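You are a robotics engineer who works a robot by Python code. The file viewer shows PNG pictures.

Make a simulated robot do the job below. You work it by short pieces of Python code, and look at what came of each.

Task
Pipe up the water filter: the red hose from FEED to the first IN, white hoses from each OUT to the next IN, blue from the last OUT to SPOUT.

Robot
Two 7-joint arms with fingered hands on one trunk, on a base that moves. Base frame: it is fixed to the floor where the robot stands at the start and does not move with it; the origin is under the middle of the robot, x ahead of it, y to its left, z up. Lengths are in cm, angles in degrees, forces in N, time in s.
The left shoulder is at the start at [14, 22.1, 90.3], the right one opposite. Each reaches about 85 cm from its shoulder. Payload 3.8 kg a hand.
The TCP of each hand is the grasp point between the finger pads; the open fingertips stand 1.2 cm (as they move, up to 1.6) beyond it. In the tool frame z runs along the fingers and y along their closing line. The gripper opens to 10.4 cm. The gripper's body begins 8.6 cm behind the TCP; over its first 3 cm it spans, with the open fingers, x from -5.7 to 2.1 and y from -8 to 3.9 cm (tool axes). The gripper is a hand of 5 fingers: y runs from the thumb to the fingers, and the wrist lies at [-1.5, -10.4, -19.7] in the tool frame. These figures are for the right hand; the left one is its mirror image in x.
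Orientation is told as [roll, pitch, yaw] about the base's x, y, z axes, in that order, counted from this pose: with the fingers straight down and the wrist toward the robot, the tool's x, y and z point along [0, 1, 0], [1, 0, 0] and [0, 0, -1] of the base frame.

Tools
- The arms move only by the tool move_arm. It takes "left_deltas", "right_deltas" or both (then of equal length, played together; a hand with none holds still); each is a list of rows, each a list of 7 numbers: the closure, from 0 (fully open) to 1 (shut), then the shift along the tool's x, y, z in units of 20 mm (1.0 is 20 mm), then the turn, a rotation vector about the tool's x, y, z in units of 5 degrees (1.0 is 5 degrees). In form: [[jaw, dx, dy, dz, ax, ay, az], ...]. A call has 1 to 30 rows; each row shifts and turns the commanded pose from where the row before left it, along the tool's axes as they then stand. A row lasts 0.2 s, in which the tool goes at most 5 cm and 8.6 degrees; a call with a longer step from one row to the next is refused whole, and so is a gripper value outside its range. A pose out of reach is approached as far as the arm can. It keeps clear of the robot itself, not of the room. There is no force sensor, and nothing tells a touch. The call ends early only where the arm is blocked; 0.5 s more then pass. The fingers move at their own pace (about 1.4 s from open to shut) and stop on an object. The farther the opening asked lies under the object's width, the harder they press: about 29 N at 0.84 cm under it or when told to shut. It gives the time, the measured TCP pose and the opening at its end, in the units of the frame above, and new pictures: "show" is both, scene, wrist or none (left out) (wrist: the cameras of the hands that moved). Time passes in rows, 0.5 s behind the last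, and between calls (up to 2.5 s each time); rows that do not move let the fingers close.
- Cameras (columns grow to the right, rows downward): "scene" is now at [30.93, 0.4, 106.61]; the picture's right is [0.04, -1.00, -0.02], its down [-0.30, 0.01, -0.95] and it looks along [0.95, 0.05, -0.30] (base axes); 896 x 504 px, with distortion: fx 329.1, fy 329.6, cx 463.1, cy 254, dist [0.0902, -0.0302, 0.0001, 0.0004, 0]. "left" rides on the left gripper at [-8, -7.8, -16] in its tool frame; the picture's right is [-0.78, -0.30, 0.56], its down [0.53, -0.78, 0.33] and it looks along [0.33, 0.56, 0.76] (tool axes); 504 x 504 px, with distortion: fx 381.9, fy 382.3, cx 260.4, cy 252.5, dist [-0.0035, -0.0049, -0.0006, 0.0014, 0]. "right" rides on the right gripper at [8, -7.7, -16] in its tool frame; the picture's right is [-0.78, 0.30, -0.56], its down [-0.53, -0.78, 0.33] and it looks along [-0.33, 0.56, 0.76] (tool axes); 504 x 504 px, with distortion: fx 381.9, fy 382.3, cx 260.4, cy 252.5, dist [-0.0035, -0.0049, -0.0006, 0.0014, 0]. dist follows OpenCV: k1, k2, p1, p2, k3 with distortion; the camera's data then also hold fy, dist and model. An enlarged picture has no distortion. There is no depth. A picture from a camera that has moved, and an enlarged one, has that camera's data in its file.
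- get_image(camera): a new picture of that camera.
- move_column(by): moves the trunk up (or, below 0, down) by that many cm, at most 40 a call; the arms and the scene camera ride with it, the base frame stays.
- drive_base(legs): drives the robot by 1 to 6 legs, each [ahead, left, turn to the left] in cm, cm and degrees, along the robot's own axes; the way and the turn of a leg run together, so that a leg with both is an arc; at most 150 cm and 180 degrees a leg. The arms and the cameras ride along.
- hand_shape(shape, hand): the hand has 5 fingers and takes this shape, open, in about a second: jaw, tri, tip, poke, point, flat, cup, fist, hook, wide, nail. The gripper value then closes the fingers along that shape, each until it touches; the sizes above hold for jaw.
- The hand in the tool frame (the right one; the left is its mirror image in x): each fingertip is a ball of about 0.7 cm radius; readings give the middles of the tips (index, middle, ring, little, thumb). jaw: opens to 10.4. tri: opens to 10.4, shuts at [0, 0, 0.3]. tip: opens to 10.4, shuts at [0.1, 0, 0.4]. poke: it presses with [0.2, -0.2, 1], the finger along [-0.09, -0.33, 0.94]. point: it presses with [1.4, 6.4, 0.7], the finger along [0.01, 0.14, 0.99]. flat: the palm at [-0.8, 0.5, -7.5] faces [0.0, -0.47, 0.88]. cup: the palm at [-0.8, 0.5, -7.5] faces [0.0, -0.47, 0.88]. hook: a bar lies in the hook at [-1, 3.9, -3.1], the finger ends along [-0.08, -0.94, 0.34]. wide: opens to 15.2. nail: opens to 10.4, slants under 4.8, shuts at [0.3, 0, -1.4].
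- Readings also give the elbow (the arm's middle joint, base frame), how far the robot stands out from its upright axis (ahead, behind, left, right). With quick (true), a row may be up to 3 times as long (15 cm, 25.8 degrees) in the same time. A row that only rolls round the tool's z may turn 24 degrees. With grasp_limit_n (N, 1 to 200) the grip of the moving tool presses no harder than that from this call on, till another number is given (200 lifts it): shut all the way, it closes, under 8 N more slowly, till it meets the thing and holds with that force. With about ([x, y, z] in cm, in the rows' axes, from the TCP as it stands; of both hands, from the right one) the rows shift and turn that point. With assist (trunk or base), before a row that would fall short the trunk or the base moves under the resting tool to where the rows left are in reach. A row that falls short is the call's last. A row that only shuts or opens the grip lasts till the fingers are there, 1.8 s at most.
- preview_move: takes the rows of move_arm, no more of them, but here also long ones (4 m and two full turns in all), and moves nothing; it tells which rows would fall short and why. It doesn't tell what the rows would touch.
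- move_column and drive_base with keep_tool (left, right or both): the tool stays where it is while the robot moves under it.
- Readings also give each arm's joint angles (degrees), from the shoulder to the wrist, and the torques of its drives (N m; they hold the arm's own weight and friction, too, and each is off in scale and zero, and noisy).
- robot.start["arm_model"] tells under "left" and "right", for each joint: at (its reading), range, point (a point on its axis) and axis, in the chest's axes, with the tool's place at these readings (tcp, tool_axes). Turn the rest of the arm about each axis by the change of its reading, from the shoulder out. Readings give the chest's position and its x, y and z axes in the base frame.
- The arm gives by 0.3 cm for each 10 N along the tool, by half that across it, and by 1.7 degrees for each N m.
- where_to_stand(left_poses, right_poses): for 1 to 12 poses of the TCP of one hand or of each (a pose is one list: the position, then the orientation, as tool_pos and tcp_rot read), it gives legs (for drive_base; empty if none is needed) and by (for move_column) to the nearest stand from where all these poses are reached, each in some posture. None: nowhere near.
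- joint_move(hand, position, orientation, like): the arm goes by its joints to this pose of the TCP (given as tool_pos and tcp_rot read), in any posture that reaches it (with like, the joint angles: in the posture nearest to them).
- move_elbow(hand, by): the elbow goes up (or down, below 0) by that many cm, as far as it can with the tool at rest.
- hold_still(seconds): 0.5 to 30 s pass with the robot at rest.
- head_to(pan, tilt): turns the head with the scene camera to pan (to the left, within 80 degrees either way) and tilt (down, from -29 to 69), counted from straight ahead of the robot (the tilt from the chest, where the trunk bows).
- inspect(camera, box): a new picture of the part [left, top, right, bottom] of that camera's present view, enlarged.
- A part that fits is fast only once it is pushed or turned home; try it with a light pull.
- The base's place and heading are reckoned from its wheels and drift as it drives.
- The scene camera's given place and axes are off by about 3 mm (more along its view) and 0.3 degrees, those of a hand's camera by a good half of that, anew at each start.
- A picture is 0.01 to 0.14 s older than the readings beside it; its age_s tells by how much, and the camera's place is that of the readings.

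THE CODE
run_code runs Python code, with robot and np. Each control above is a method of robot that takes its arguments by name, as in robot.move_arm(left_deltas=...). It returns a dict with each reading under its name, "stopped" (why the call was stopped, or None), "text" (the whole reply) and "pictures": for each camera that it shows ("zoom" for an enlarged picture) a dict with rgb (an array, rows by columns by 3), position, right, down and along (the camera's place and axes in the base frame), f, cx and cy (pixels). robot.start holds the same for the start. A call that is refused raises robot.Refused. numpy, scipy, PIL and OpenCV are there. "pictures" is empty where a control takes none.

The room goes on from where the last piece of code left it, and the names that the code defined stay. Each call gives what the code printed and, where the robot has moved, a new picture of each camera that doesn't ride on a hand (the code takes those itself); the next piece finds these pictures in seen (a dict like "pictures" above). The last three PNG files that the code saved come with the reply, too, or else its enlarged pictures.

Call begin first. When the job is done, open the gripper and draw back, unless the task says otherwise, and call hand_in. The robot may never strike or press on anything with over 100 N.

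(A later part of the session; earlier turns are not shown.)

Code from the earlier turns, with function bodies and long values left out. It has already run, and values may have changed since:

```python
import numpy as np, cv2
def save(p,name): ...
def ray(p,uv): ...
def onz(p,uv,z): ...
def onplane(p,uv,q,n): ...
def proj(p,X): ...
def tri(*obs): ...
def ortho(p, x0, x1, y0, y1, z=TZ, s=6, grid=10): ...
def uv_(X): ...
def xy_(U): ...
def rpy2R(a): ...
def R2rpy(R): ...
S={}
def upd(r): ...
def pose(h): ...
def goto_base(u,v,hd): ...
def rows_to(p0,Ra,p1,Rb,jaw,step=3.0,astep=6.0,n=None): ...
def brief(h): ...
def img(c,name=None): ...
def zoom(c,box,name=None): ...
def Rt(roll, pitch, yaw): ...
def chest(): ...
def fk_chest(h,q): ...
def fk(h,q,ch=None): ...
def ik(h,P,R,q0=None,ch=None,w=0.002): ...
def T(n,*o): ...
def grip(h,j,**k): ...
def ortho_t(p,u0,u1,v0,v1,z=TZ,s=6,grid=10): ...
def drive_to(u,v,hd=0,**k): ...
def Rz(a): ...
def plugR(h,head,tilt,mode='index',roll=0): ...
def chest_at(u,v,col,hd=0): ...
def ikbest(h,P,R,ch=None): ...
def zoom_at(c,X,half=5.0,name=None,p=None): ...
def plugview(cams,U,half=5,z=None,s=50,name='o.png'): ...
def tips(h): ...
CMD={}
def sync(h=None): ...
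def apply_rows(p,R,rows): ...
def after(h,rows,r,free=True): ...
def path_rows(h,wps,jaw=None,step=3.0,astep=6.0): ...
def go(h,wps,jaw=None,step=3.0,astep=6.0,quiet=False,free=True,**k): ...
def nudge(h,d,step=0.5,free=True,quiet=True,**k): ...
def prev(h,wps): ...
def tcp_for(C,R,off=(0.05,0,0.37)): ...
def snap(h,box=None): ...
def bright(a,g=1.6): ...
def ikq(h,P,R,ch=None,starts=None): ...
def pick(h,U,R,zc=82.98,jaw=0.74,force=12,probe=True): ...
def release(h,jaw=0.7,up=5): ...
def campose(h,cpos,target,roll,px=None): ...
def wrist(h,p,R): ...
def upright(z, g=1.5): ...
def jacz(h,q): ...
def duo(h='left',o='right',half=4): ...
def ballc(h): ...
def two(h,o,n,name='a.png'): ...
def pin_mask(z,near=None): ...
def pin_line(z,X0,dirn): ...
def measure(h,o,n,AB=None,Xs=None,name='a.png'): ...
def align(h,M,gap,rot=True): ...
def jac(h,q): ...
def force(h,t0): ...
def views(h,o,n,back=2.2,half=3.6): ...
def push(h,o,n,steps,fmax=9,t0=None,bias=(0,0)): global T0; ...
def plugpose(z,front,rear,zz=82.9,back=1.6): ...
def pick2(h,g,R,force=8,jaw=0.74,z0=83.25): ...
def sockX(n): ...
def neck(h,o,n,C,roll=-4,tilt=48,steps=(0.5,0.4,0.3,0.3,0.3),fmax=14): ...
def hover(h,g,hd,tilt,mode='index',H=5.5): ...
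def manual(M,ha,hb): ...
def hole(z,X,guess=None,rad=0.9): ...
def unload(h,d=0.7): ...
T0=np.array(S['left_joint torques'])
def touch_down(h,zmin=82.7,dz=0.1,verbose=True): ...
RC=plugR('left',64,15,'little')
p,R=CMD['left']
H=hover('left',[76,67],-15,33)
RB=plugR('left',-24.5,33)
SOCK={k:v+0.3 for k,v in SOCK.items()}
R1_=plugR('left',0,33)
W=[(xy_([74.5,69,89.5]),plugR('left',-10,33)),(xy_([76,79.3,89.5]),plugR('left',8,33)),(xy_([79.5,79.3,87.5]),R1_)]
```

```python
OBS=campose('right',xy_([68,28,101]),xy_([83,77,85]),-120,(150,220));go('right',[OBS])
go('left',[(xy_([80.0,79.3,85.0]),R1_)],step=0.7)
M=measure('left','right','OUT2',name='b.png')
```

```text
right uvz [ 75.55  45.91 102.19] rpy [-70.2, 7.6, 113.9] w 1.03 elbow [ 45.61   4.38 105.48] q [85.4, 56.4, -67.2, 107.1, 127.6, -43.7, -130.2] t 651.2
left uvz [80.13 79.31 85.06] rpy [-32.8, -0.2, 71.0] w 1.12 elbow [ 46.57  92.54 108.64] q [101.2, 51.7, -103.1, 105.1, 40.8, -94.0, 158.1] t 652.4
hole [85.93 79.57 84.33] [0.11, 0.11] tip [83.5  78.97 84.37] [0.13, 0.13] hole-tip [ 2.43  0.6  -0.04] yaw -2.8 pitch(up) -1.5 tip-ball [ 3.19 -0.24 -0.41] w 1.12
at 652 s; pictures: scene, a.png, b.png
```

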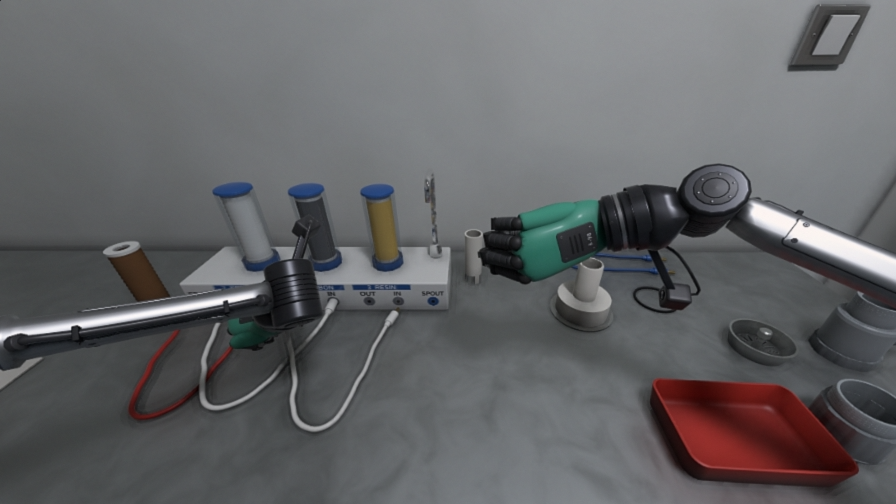

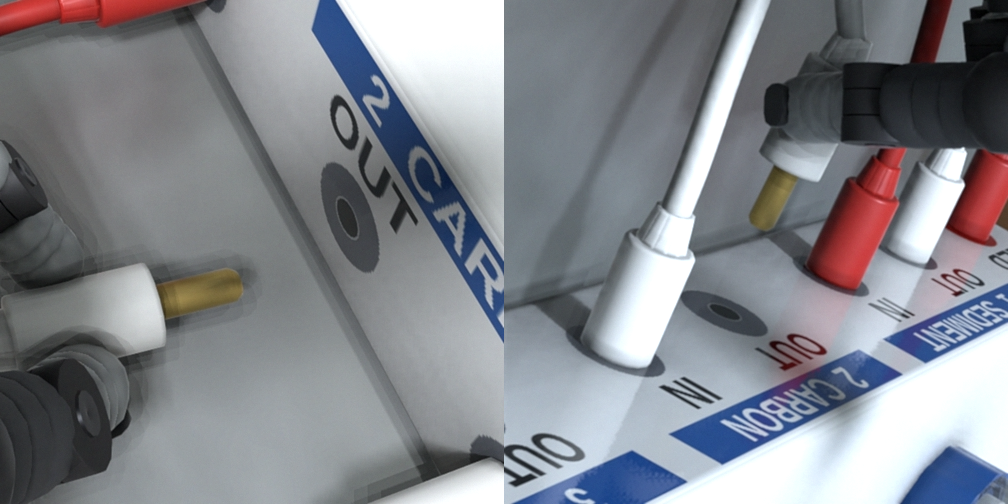

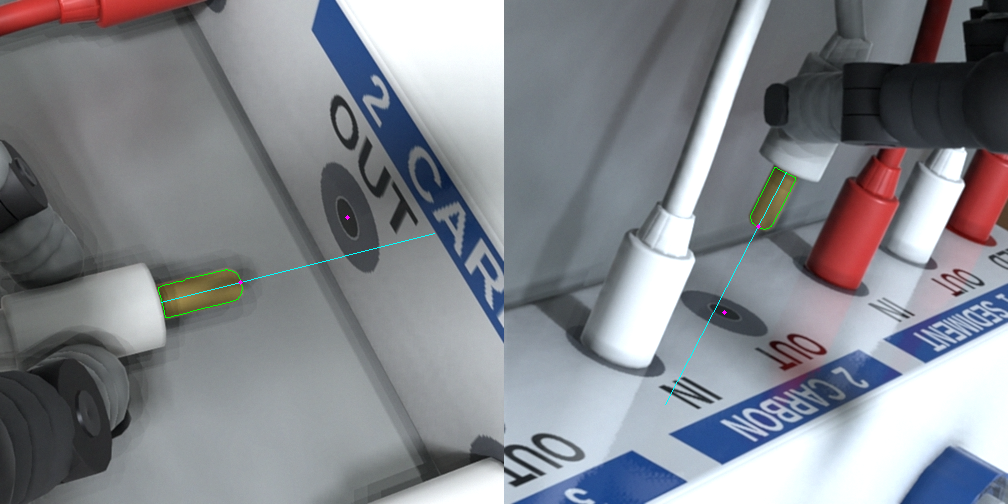

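```python
align('left',M,0.5)
M=measure('left','right','OUT2')
```

```text
hole [86.04 79.67 84.24] [0.14, 0.14] tip [85.4  79.69 84.31] [0.16, 0.16] hole-tip [ 0.64 -0.02 -0.07] yaw -2.0 pitch(up) 1.7 tip-ball [ 3.35  0.02 -0.3 ] w 1.1
at 654 s; pictures: scene, a.png
```

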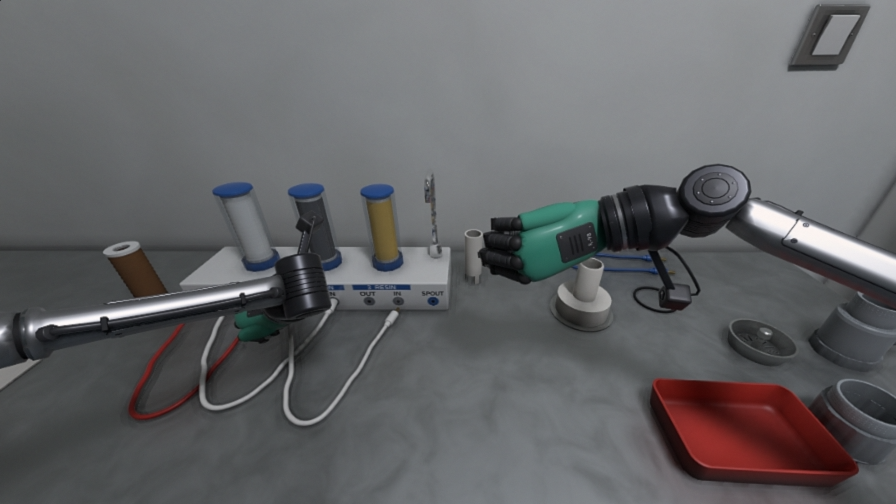

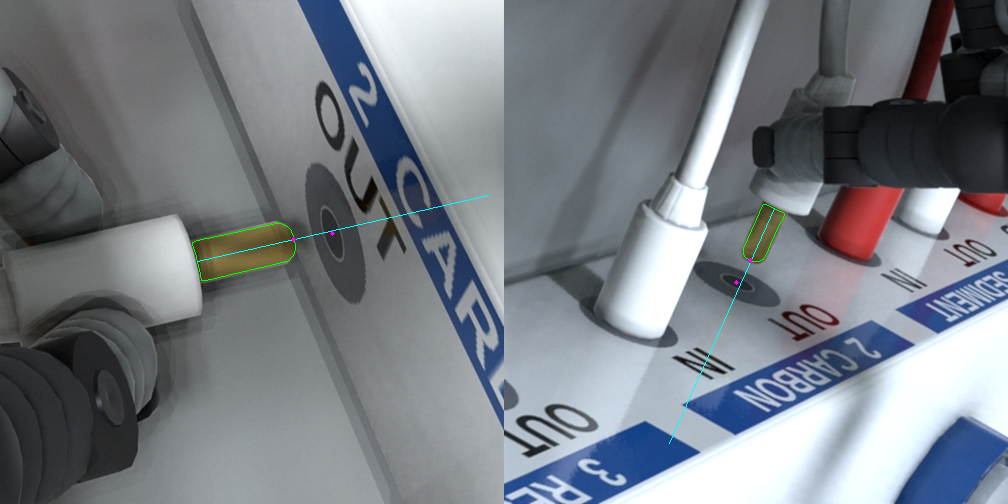

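```python
nudge('left',[0.4,-0.02,-0.06])
AXIS=(uv_(CMD['left'][0]+CMD['left'][1]@np.array([0,0,0.35])));print(AXIS,S['left_fingertips'])
push('left','right','OUT2',[0.4,0.25],fmax=3)
grip('left',1.0,grasp_limit_n=16)
push('left','right','OUT2',[0.25,0.25,0.25,0.2],fmax=6,t0=T0,bias=(-0.05,0))
```

```text
[82.53 79.74 84.53] [[-0.11, 1.05, 0.42], [0.76, -0.44, -5.41], [2.54, -0.61, -6.13], [3.63, -0.66, -6.71], [-0.16, -1.5, 0.2]]
cmd [82.73 79.73 84.82] meas [82.73 79.66 84.85] F [ 0.32 -0.02  0.51] w 1.08 [-0.18, 1.06, 0.4] [-0.1, -1.51, 0.32]
cmd [82.98 79.73 84.82] meas [82.84 79.75 84.9 ] F [1.25 0.28 0.58] w 1.08 [-0.18, 1.06, 0.4] [-0.03, -1.54, 0.2]
cmd [83.23 79.72 84.82] meas [83.02 79.71 84.89] F [2.96 0.77 0.13] w 0.88 [-0.09, 1.02, 0.45] [0.02, -1.33, 0.22]
cmd [83.48 79.71 84.82] meas [83.15 79.83 84.91] F [ 6.78 -0.53  0.51] w 0.82 [-0.35, 0.92, 0.4] [0.03, -1.29, 0.25]
at 658 s; pictures: scene, a.png
```

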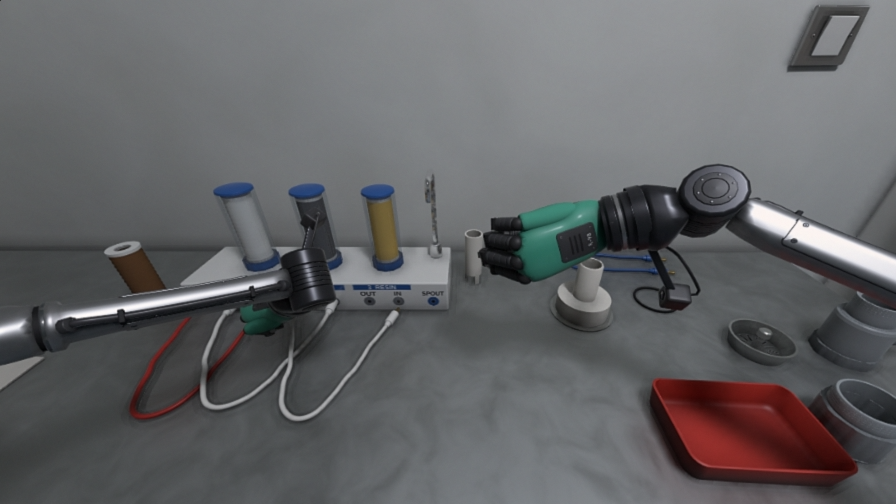

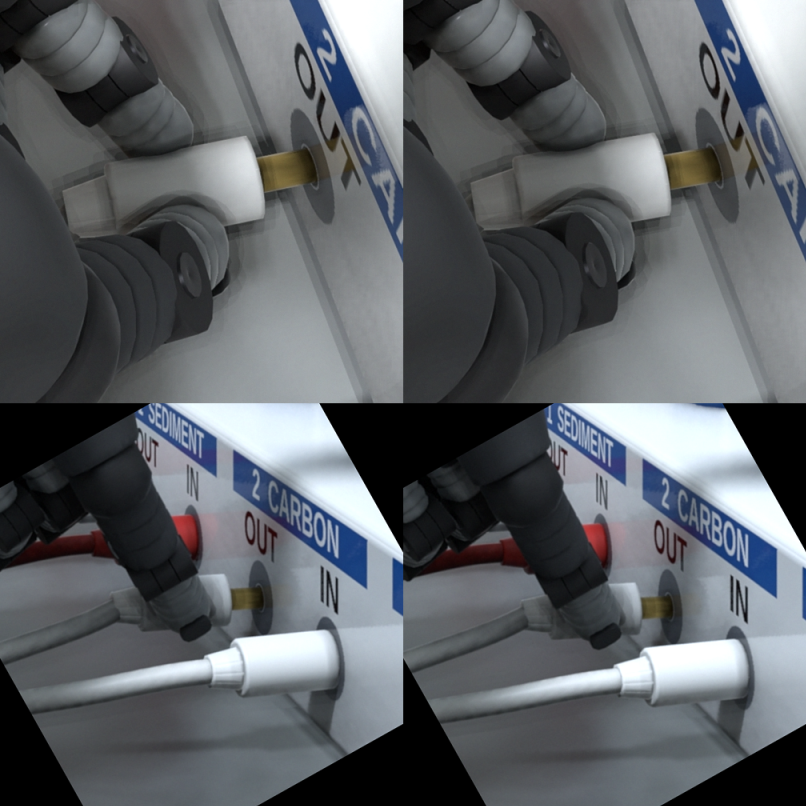

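```python
nudge('left',[0,-0.22,-0.05],step=0.1,free=False);print(force('left',T0))
push('left','right','OUT2',[0.1,0.2,0.2,0.2],fmax=8,t0=T0,bias=(-0.1,0))
```

```text
[3.22 0.25 0.18]
cmd [83.58 79.48 84.77] meas [83.42 79.53 84.86] F [3.72 0.45 0.13] w 0.83 [-0.09, 0.91, 0.37] [-0.18, -1.4, 0.21]
cmd [83.78 79.46 84.77] meas [83.49 79.49 84.82] F [ 5.6  -0.94  0.92] w 0.82 [-0.09, 1.05, 0.4] [-0.13, -1.33, 0.22]
cmd [83.98 79.44 84.77] meas [83.66 79.43 84.83] F [ 7.82 -0.43  0.56] w 0.83 [-0.09, 1.05, 0.4] [-0.13, -1.33, 0.22]
cmd [84.18 79.42 84.77] meas [83.71 79.43 84.81] F [ 7.9  -0.42  1.48] w 0.83 [-0.09, 1.05, 0.4] [-0.13, -1.33, 0.22]
at 661 s; pictures: scene, a.png
```

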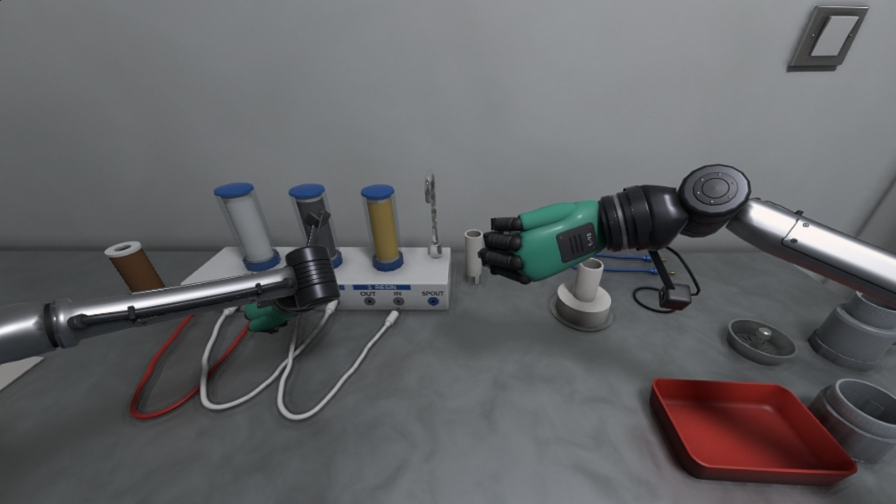

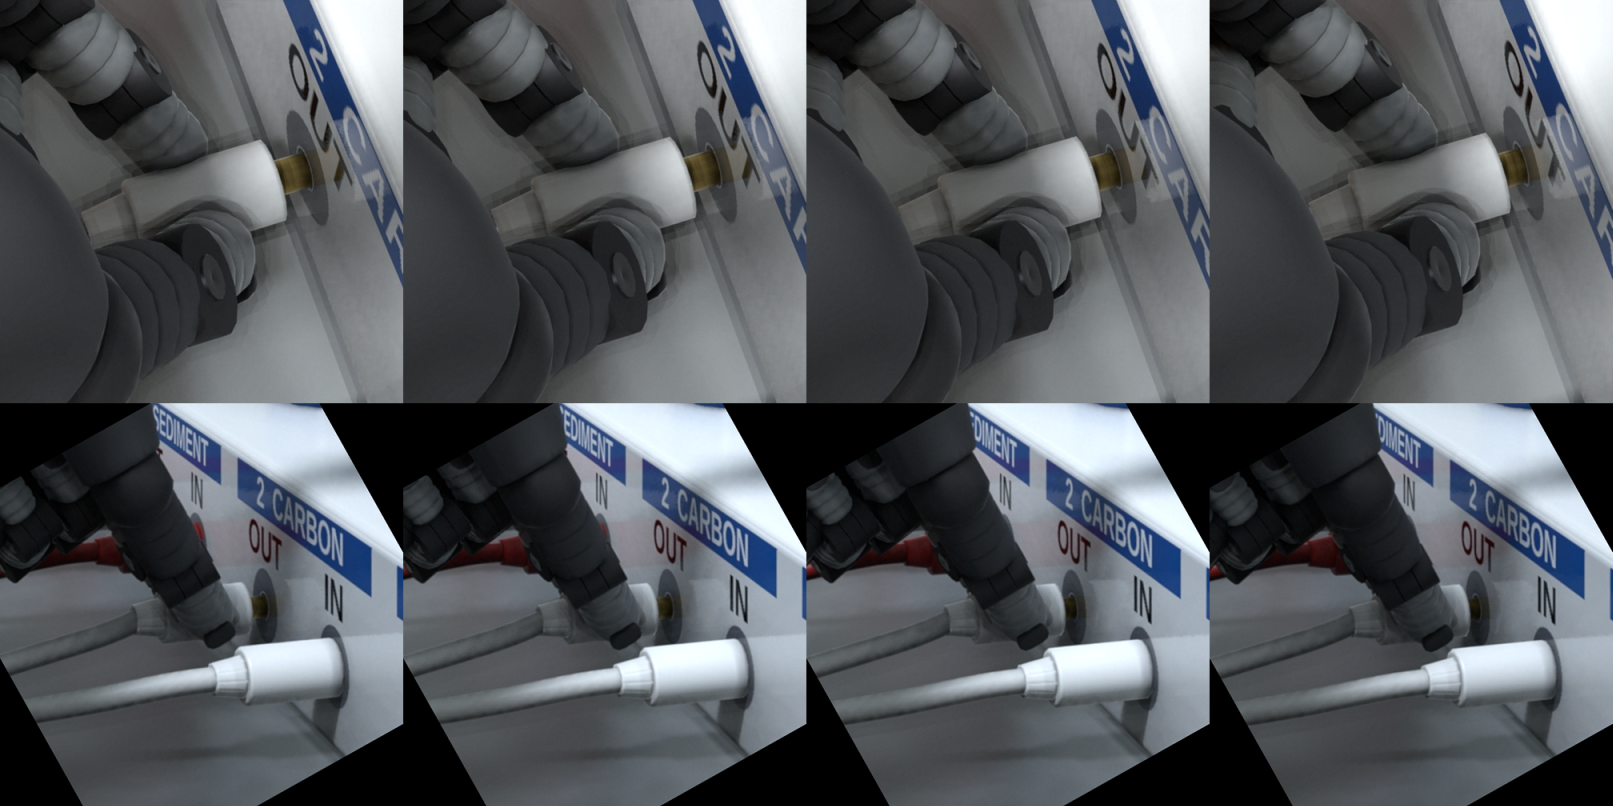

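```python
grip('left',1.0,grasp_limit_n=20)
push('left','right','OUT2',[0.2,0.2,0.2,0.2],fmax=13,t0=T0,bias=(-0.1,-0.25))
```

```text
cmd [84.38 79.4  84.72] meas [83.83 79.66 84.94] F [10.28 -0.09 -0.63] w 0.76 [-0.09, 1.05, 0.4] [-0.03, -1.31, 0.27]
cmd [84.58 79.38 84.67] meas [83.89 79.57 84.91] F [11.96  0.47 -1.49] w 0.76 [-0.09, 1.05, 0.4] [0.08, -1.24, 0.07]
cmd [84.78 79.36 84.62] meas [83.94 79.55 84.9 ] F [15.06  1.17 -3.18] w 0.76 [-0.09, 1.05, 0.4] [0.08, -1.2, 0.18]
at 664 s; pictures: scene, a.png
```

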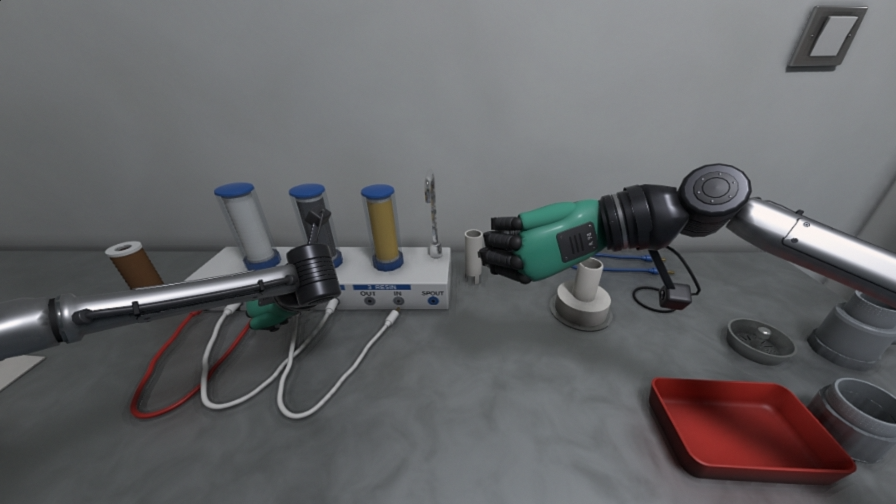

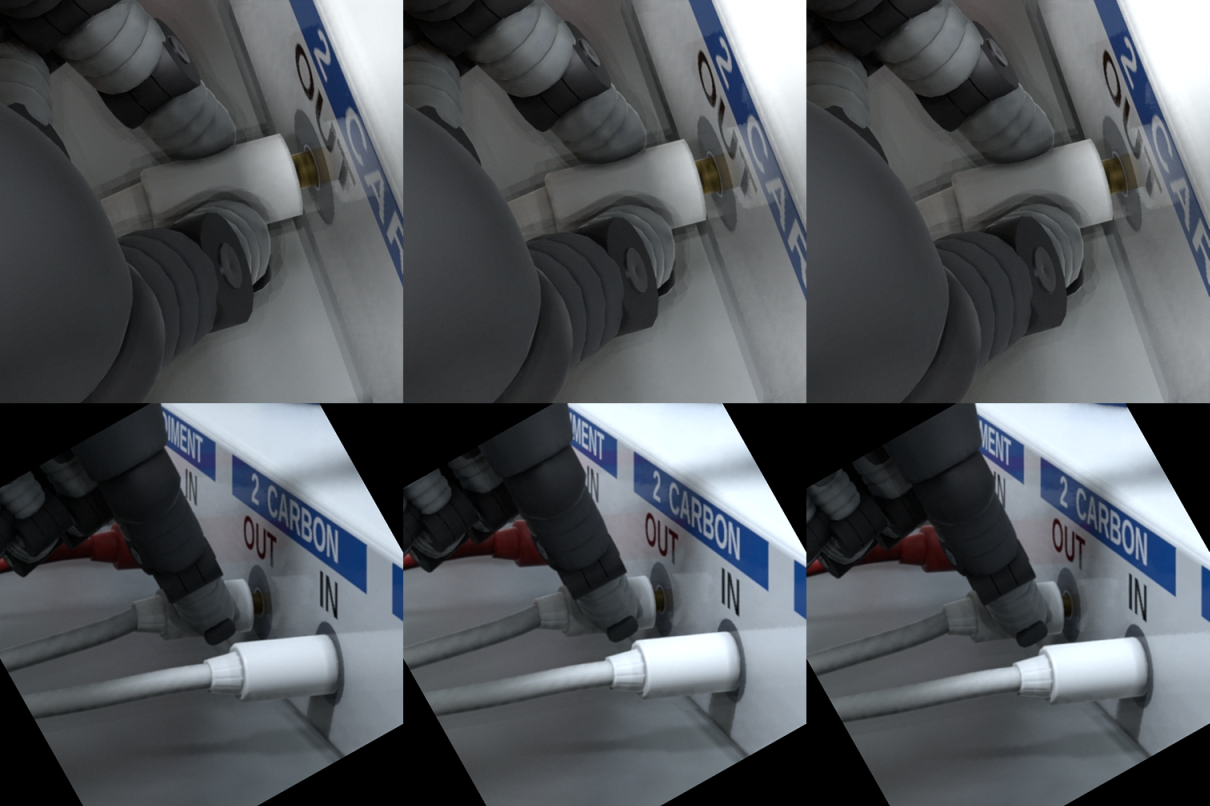

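```python
def bodypush(h,o,n,C,tilt=35,steps=(0.3,0.25,0.2,0.2),fmax=12,f=18,zb=-0.1):
    off=(0.05 if h=='right' else -0.05,0,0.35);sg=1 if h=='left' else -1
    grip(h,0.75);RB=plugR(h,0,tilt,roll=-2*sg)
    go(h,[(tcp_for(xy_(C),RB,off),RB)],step=0.5,astep=3);a=views(h,o,n)
    t0=np.array(S[h+'_joint torques'])
    grip(h,1.0,grasp_limit_n=f);print(S[h+'_width'],S[h+'_fingertips'][0],S[h+'_fingertips'][4],force(h,t0))
    save(np.hstack([a,views(h,o,n)]),'b.png')
    global T0;T0=t0
    if steps: push(h,o,n,steps,fmax=fmax,bias=(-0.1*sg,zb),t0=t0)
nudge('left',[-0.9,0.15,0.15],step=0.3,free=False)
bodypush('left','right','OUT2',[83.9,79.4,84.25])
```

```text
left uvz [83.55 79.51 84.49] rpy [-34.9, 2.1, 71.4] w 2.63 elbow [ 47.5   91.87 107.74] q [99.9, 48.7, -101.9, 97.2, 40.5, -88.5, 157.4] t 667.2
1.2 [-0.05, 1.12, 0.42] [0.07, -1.38, 0.34] [ 0.9   0.71 -0.78]
cmd [83.94 79.4  84.47] meas [83.75 79.53 84.47] F [ 3.81 -0.59  1.68] w 1.21 [-0.13, 1.12, 0.3] [0.02, -1.15, 0.2]
cmd [84.19 79.38 84.45] meas [83.84 79.59 84.35] F [7.86 0.13 0.59] w 1.22 [-0.13, 1.12, 0.3] [0.02, -1.15, 0.2]
cmd [84.39 79.36 84.43] meas [84.   79.58 84.43] F [9.52 0.09 0.32] w 1.22 [-0.13, 1.12, 0.3] [0.19, -1.14, 0.21]
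cmd [84.59 79.34 84.41] meas [84.09 79.49 84.34] F [10.95 -0.81  1.11] w 1.2 [-0.32, 1.1, 0.37] [0.19, -1.14, 0.21]
at 671 s; pictures: scene, b.png, a.png
```

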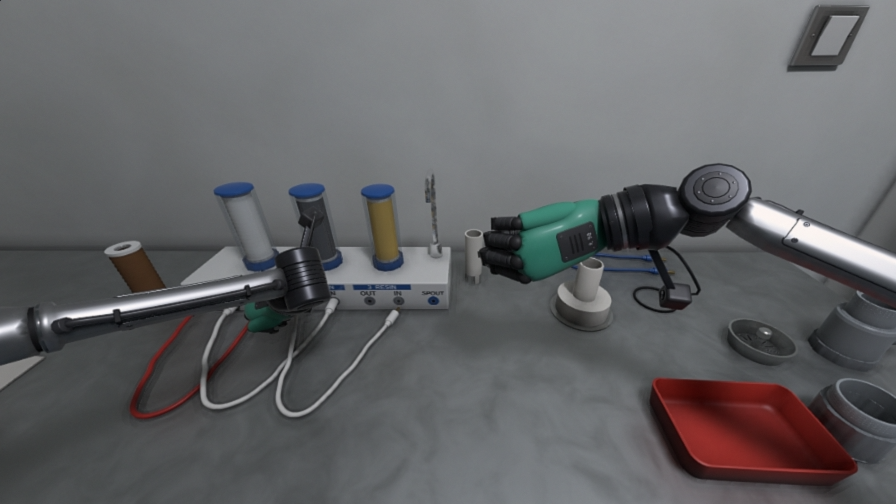

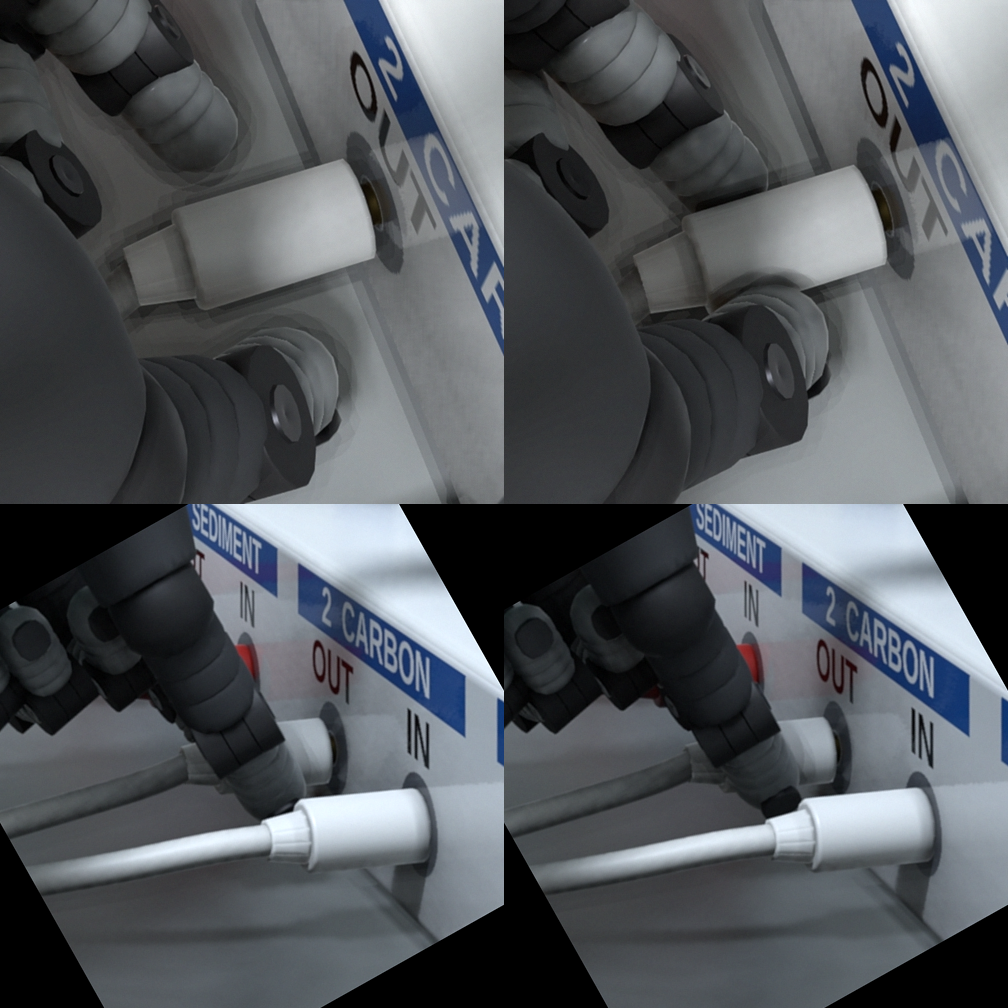

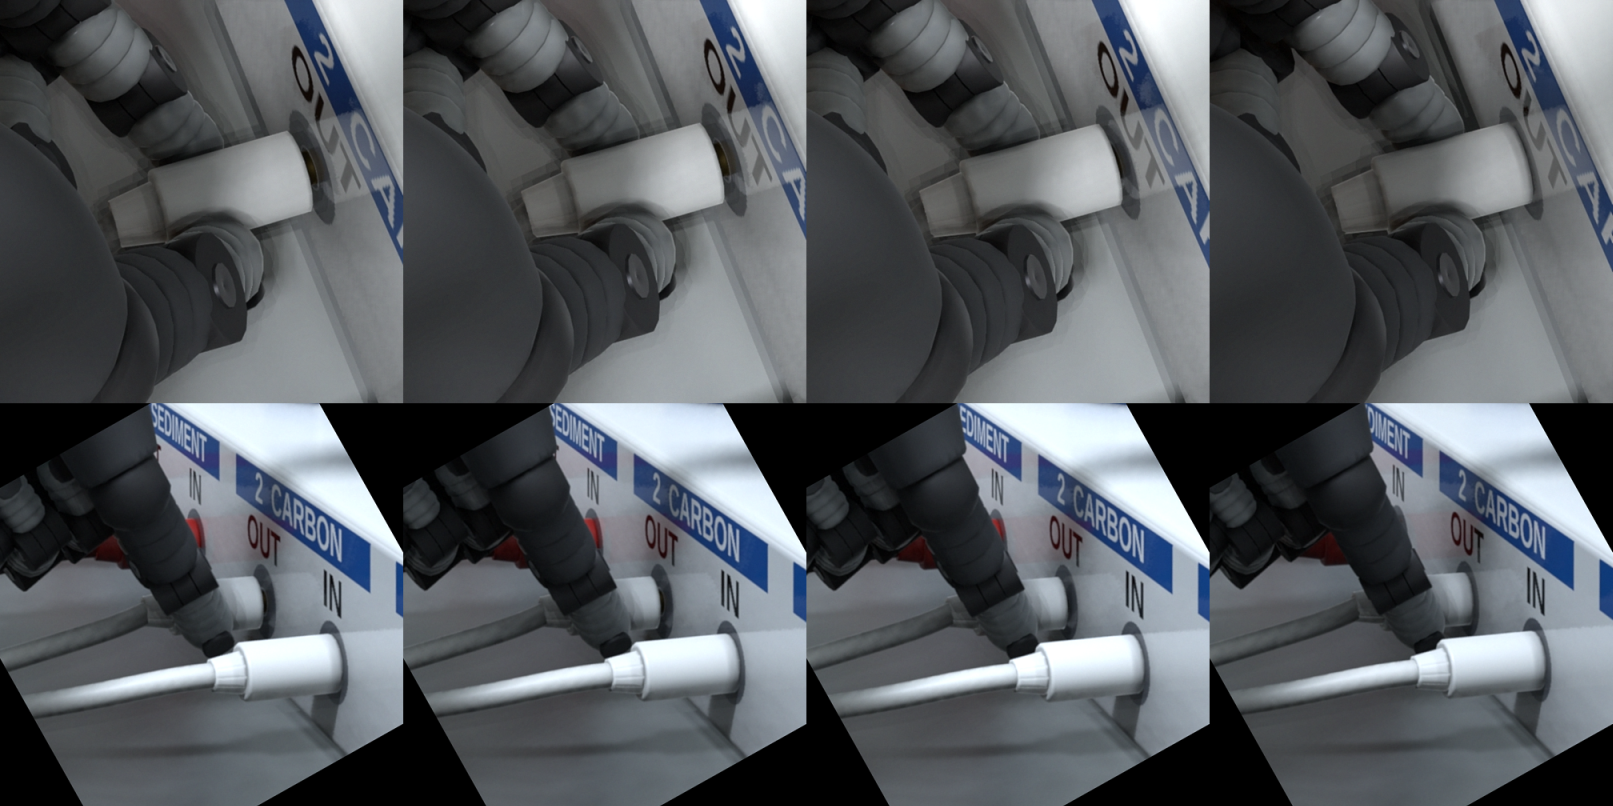

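```python
def finish(h,o,n,name='b.png'):
    sg=1 if h=='left' else -1
    for i in range(8):
        F=force(h,T0)
        if F[0]<-2.0: break
        d=min(0.45,max(0.15,(F[0]+2.5)*0.055))
        nudge(h,[-d,0.08*d*sg,0.1*d],step=0.3,free=False)
    print('pull',force(h,T0));a=views(h,o,n)
    nudge(h,[0.18,0,0],step=0.3,free=False);grip(h,0.73);nudge(h,[-1.5,0,4.5],step=1.0)
    save(np.hstack([a,views(h,o,n)]),name)
push('left','right','OUT2',[0.2],fmax=14,t0=T0)
finish('left','right','OUT2')
OBS=campose('right',xy_([68,12,100]),xy_([83,62,85]),-120,(150,220));print(uv_(OBS[0]),prev('right',[OBS]));go('right',[OBS])
g=uv_(onz(img('scene'),(391,320),82.9));print(g)
H=hover('left',g,-20,38);print(prev('left',[H]))
go('left',[(xy_([78,70,92]),H[1]),H])
Zs=plugview(['left','right'],g,half=5,s=50,name='o2.png',z=82.9)
```

```text
cmd [84.79 79.34 84.41] meas [84.35 79.53 84.51] F [11.82  0.73 -0.08] w 1.18 [-0.07, 1.13, 0.37] [0.19, -1.14, 0.21]
pull [-2.34  1.44  0.23]
[ 75.5   29.91 101.51] every row is in reach
right uvz [ 75.66  29.94 101.55] rpy [-71.6, 7.0, 114.1] w 1.03 elbow [ 37.94  -0.21 105.97] q [76.0, 73.3, -57.9, 99.4, 147.0, -61.1, -153.1] t 680.6
[83.05 62.82 82.9 ]
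every row is in reach
left uvz [81.22 60.96 88.35] rpy [-37.9, 0.3, 51.1] w 2.93 elbow [ 52.11  85.47 108.69] q [101.9, 34.1, -100.1, 106.2, 37.9, -93.1, 157.9] t 682.7
at 683 s; pictures: scene, a.png, b.png, o2.png
```

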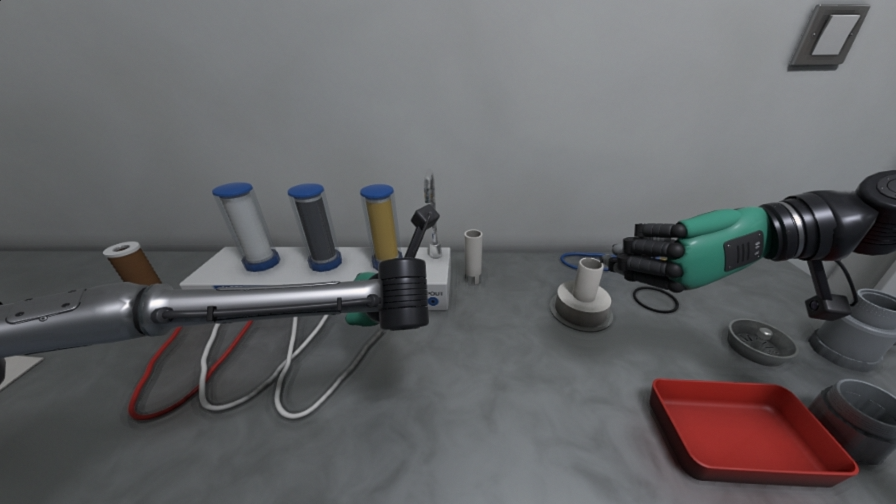

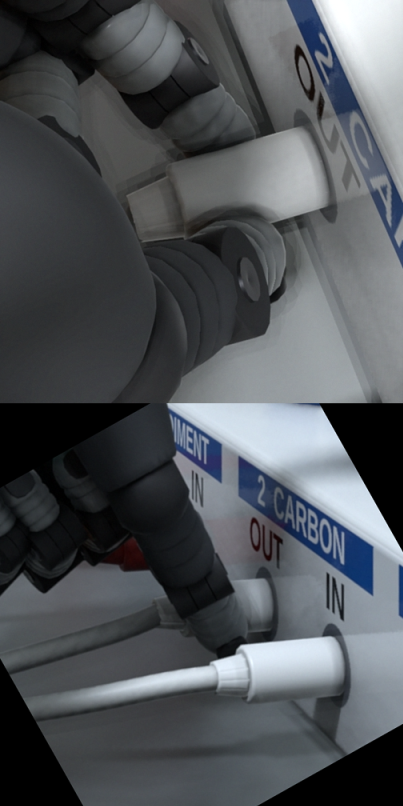

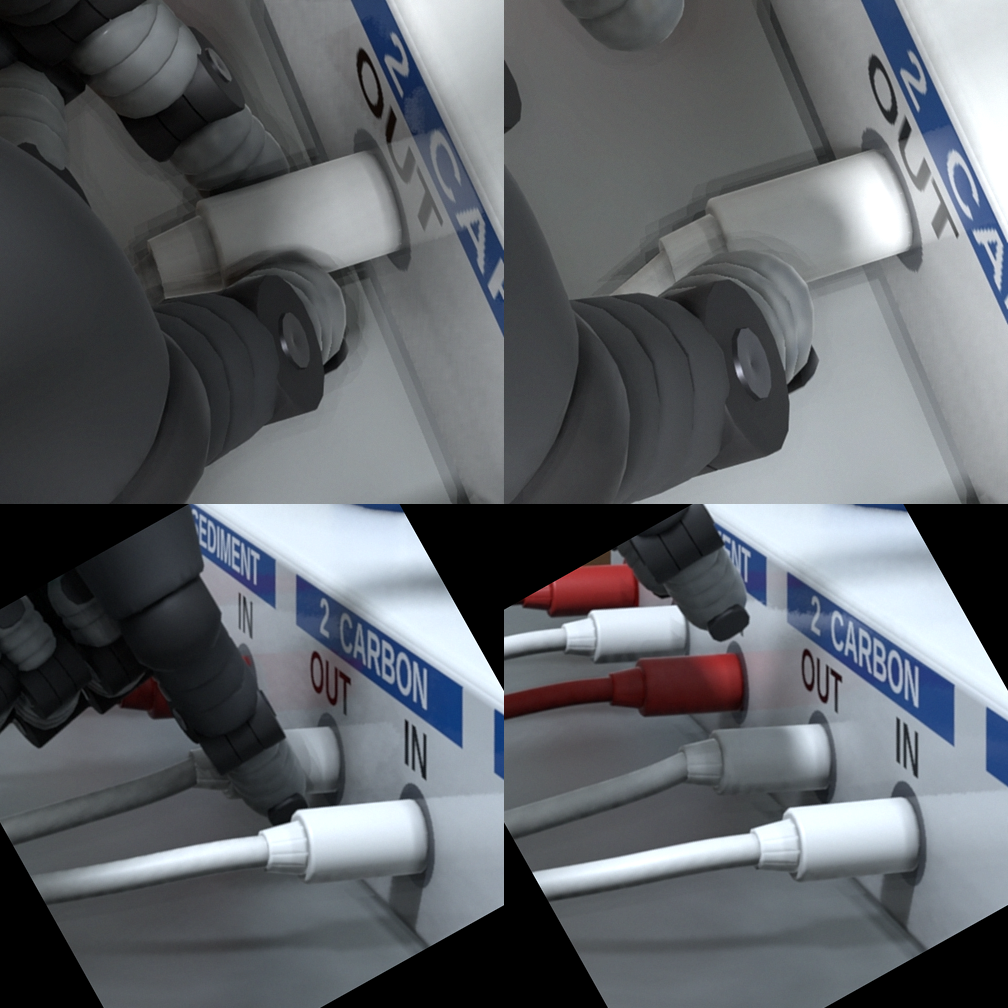

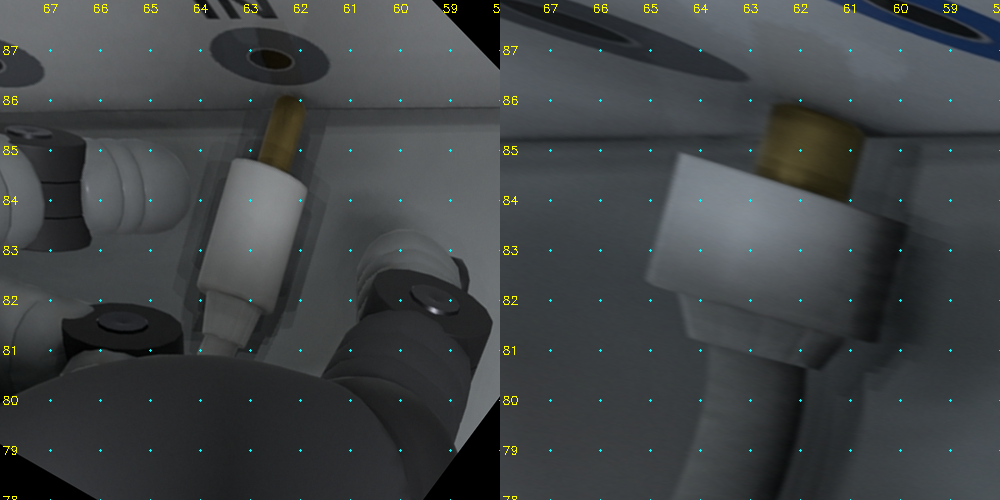

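```python
def pick2(h,g,R,force=8,jaw=0.74,z0=83.35,lift=(0,0,1.8)):
    off=(0.05 if h=='right' else -0.05,0,0.35);C=list(g)
    go(h,[(tcp_for(xy_(C+[85.5]),R,off),R)],jaw=jaw,step=1.2,quiet=True)
    go(h,[(tcp_for(xy_(C+[z0]),R,off),R)],step=0.6)
    ok=touch_down(h,zmin=CMD[h][0][2]-0.8,dz=0.1);print(ok,tips(h)[[0,4]])
    nudge(h,[0,0,0.05],free=False)
    a=snap(h)['rgb'];grip(h,1.0,grasp_limit_n=force);upd(robot.hold_still(seconds=0.5));b=snap(h)['rgb']
    nudge(h,list(lift),step=0.5);c=snap(h)['rgb']
    save(bright(np.hstack([a,b,c]),1.4),'c.png')
RB=plugR('left',-15,38)
R1_=plugR('left',0,38);print(prev('left',[(xy_([83,63,83.3]),RB),(xy_([80.3,62,85]),R1_),(xy_([84.5,62,84.5]),R1_)]))
pick2('left',[82.95,63.0],RB,lift=(-1.5,0.3,1.5))
go('left',[(xy_([80.2,62,85.0]),R1_)],step=0.8,astep=3)
M=measure('left','right','IN3',name='b.png')
```

```text
every row is in reach
left uvz [82.65 63.09 83.68] rpy [-38.0, 0.1, 56.0] w 2.69 elbow [ 52.15  84.53 106.62] q [97.6, 32.5, -102.7, 99.9, 34.8, -91.2, 161.9] t 685.1
83.51 83.52 [20.84  0.31  7.34 -0.3  -0.72 -0.2   0.  ] fz -0.2
83.41 83.4 [20.84  0.71  7.31  0.06 -0.72 -0.26 -0.01] fz -0.1
83.31 83.18 [21.49  0.14  7.5  -0.53 -0.61 -0.16 -0.06] fz -0.2
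83.21 83.15 [20.95  0.08  7.52 -0.41 -0.73 -0.22 -0.08] fz -0.2
83.11 83.25 [19.    0.17  6.81  0.34 -0.34 -0.08 -0.03] fz 2.3
True [[83.47 65.04 82.9 ]
 [82.38 60.97 83.05]]
688.0 2.7 [0.04, 1.99, 0.4] [-0.13, -2.26, 0.27]
689.2 0.83 [-0.13, 0.97, 0.37] [-0.1, -1.5, 0.35]
690.6 0.9 [-0.06, 1.17, 0.43] [-0.02, -1.54, 0.36]
left uvz [80.23 61.91 85.06] rpy [-38.2, -0.2, 70.9] w 0.9 elbow [ 54.03  81.42 105.84] q [96.0, 25.0, -99.0, 96.6, 39.8, -107.0, 172.1] t 692.3
hole [86.22 62.27 84.32] [0.17, 0.17] tip [83.79 61.93 84.4 ] [0.18, 0.18] hole-tip [ 2.43  0.34 -0.08] yaw -2.2 pitch(up) 0.3 tip-ball [ 3.35  0.12 -0.4 ] w 0.9
at 692 s; pictures: scene, c.png, a.png, b.png
```

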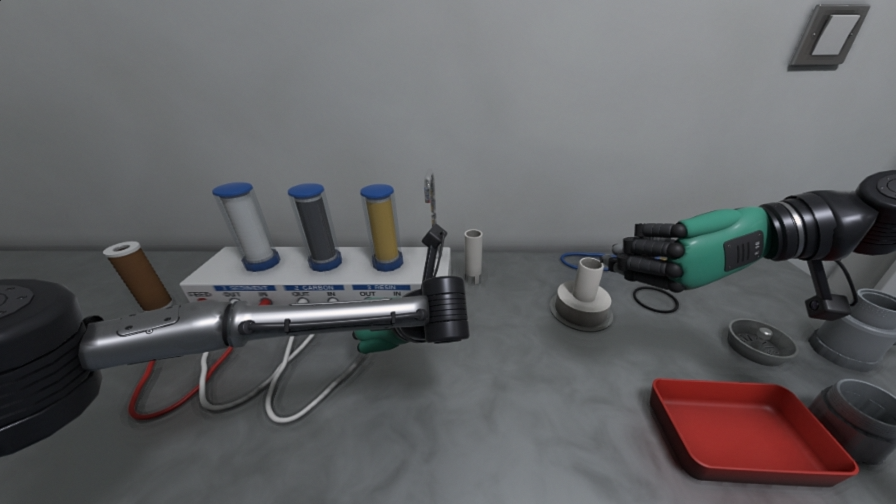

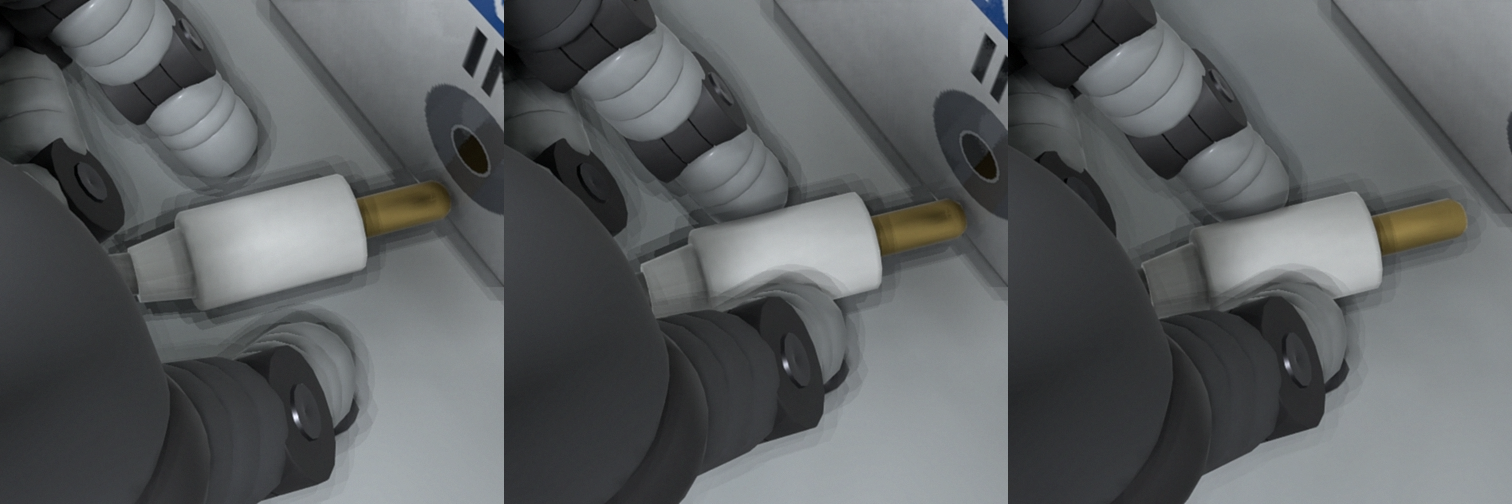

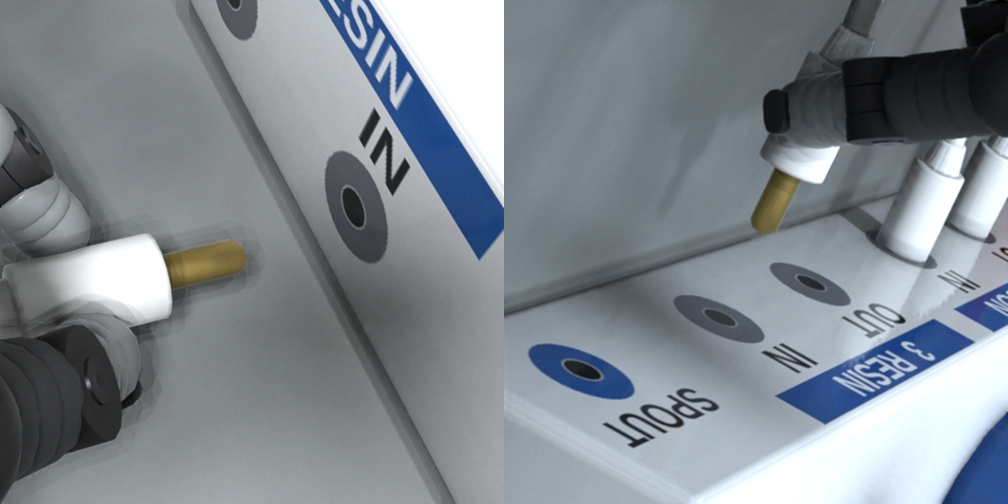

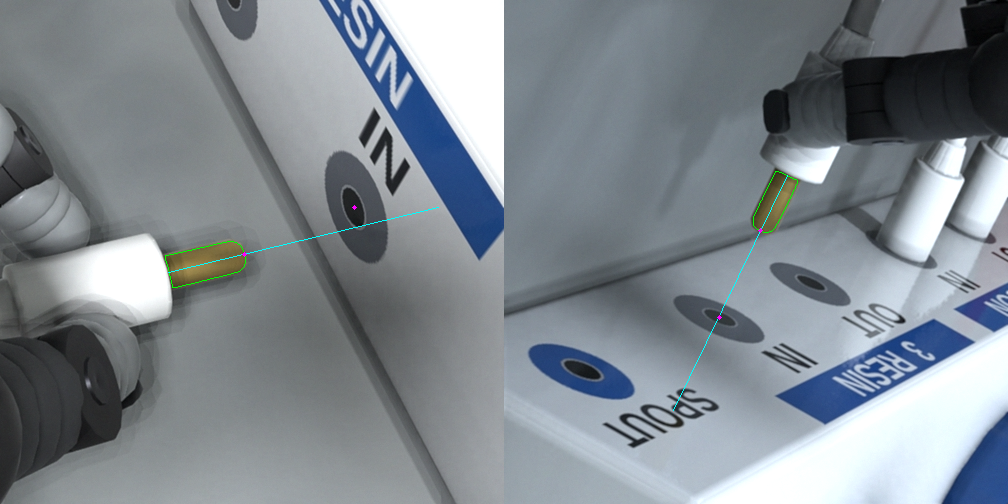

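```python
align('left',M,0.5);brief('left')
M=measure('left','right','IN3')
```

```text
left uvz [82.14 62.15 84.88] rpy [-38.0, -0.2, 73.0] w 0.98 elbow [ 54.45  80.02 105.83] q [95.6, 22.5, -98.2, 90.2, 39.9, -106.0, 170.5] t 693.4
hole [86.11 62.15 84.32] [0.1, 0.1] tip [85.72 62.24 84.4 ] [0.12, 0.12] hole-tip [ 0.39 -0.08 -0.08] yaw 1.0 pitch(up) 1.7 tip-ball [ 3.37  0.18 -0.22] w 0.98
at 693 s; pictures: scene, a.png
```

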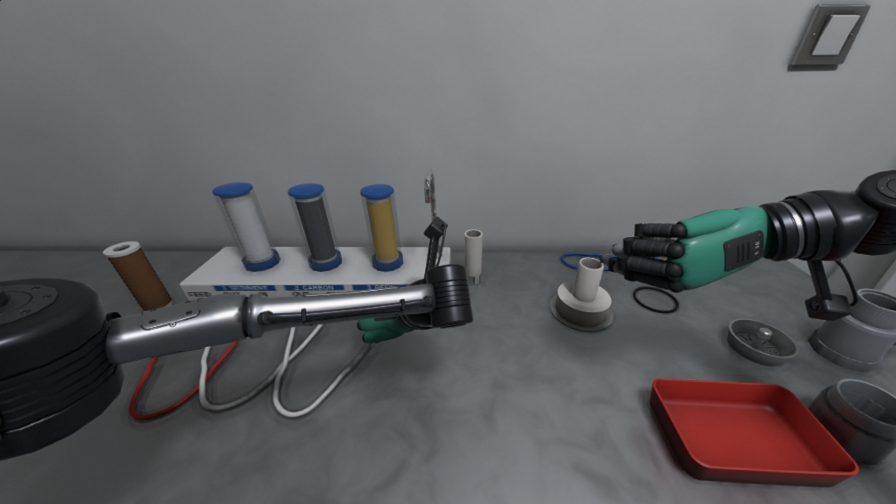

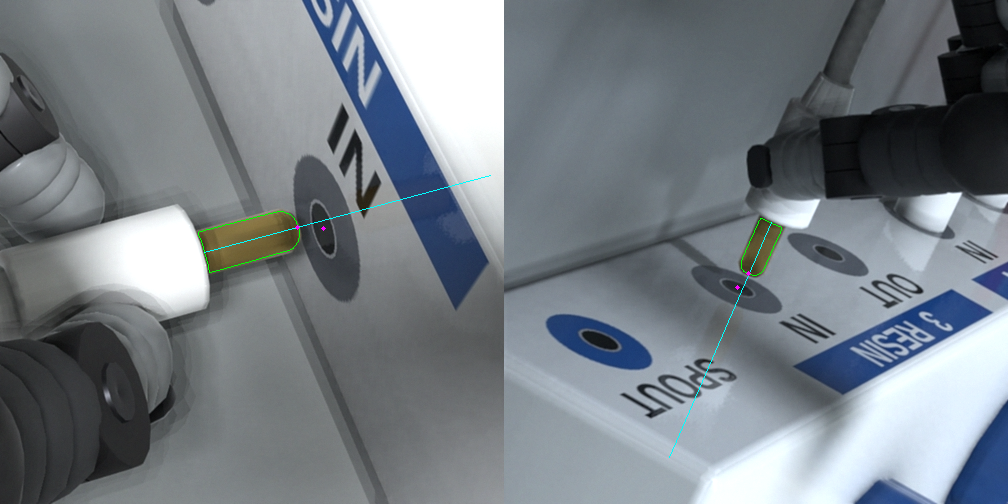

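```python
nudge('left',[0.2,-0.08,-0.06])
AXIS=(uv_(CMD['left'][0]+CMD['left'][1]@np.array([0,0,0.35])));print(AXIS,S['left_fingertips'])
push('left','right','IN3',[0.35,0.25],fmax=3)
grip('left',1.0,grasp_limit_n=16)
push('left','right','IN3',[0.25,0.25,0.25,0.2],fmax=6,t0=T0,bias=(-0.08,0))
```

```text
[82.54 62.11 84.6 ] [[-0.06, 1.17, 0.43], [0.89, -0.39, -5.41], [2.52, -0.62, -6.23], [3.62, -0.77, -6.81], [-0.07, -1.51, 0.3]]
cmd [82.67 62.11 84.87] meas [82.78 62.18 84.72] F [0.35 0.03 0.14] w 0.99 [-0.06, 1.17, 0.43] [-0.07, -1.51, 0.3]
cmd [82.92 62.11 84.87] meas [82.95 62.19 84.77] F [ 0.39 -0.17  0.21] w 0.99 [-0.06, 1.17, 0.43] [-0.07, -1.51, 0.3]
cmd [83.17 62.09 84.87] meas [83.05 62.14 84.81] F [ 1.9  -0.27  0.1 ] w 0.96 [-0.07, 1.1, 0.42] [0.06, -1.39, 0.29]
cmd [83.42 62.07 84.87] meas [83.31 62.18 84.94] F [ 3.14 -0.15 -0.04] w 0.71 [-0.08, 1.0, 0.43] [0.03, -1.35, 0.34]
cmd [83.67 62.05 84.87] meas [83.6  62.12 84.93] F [ 3.86 -0.43  0.06] w 0.74 [-0.18, 0.95, 0.32] [0.03, -1.35, 0.34]
cmd [83.87 62.03 84.87] meas [83.58 62.16 84.9 ] F [ 4.72 -0.24  0.16] w 0.74 [-0.17, 0.89, 0.34] [0.03, -1.35, 0.34]
at 699 s; pictures: scene, a.png
```

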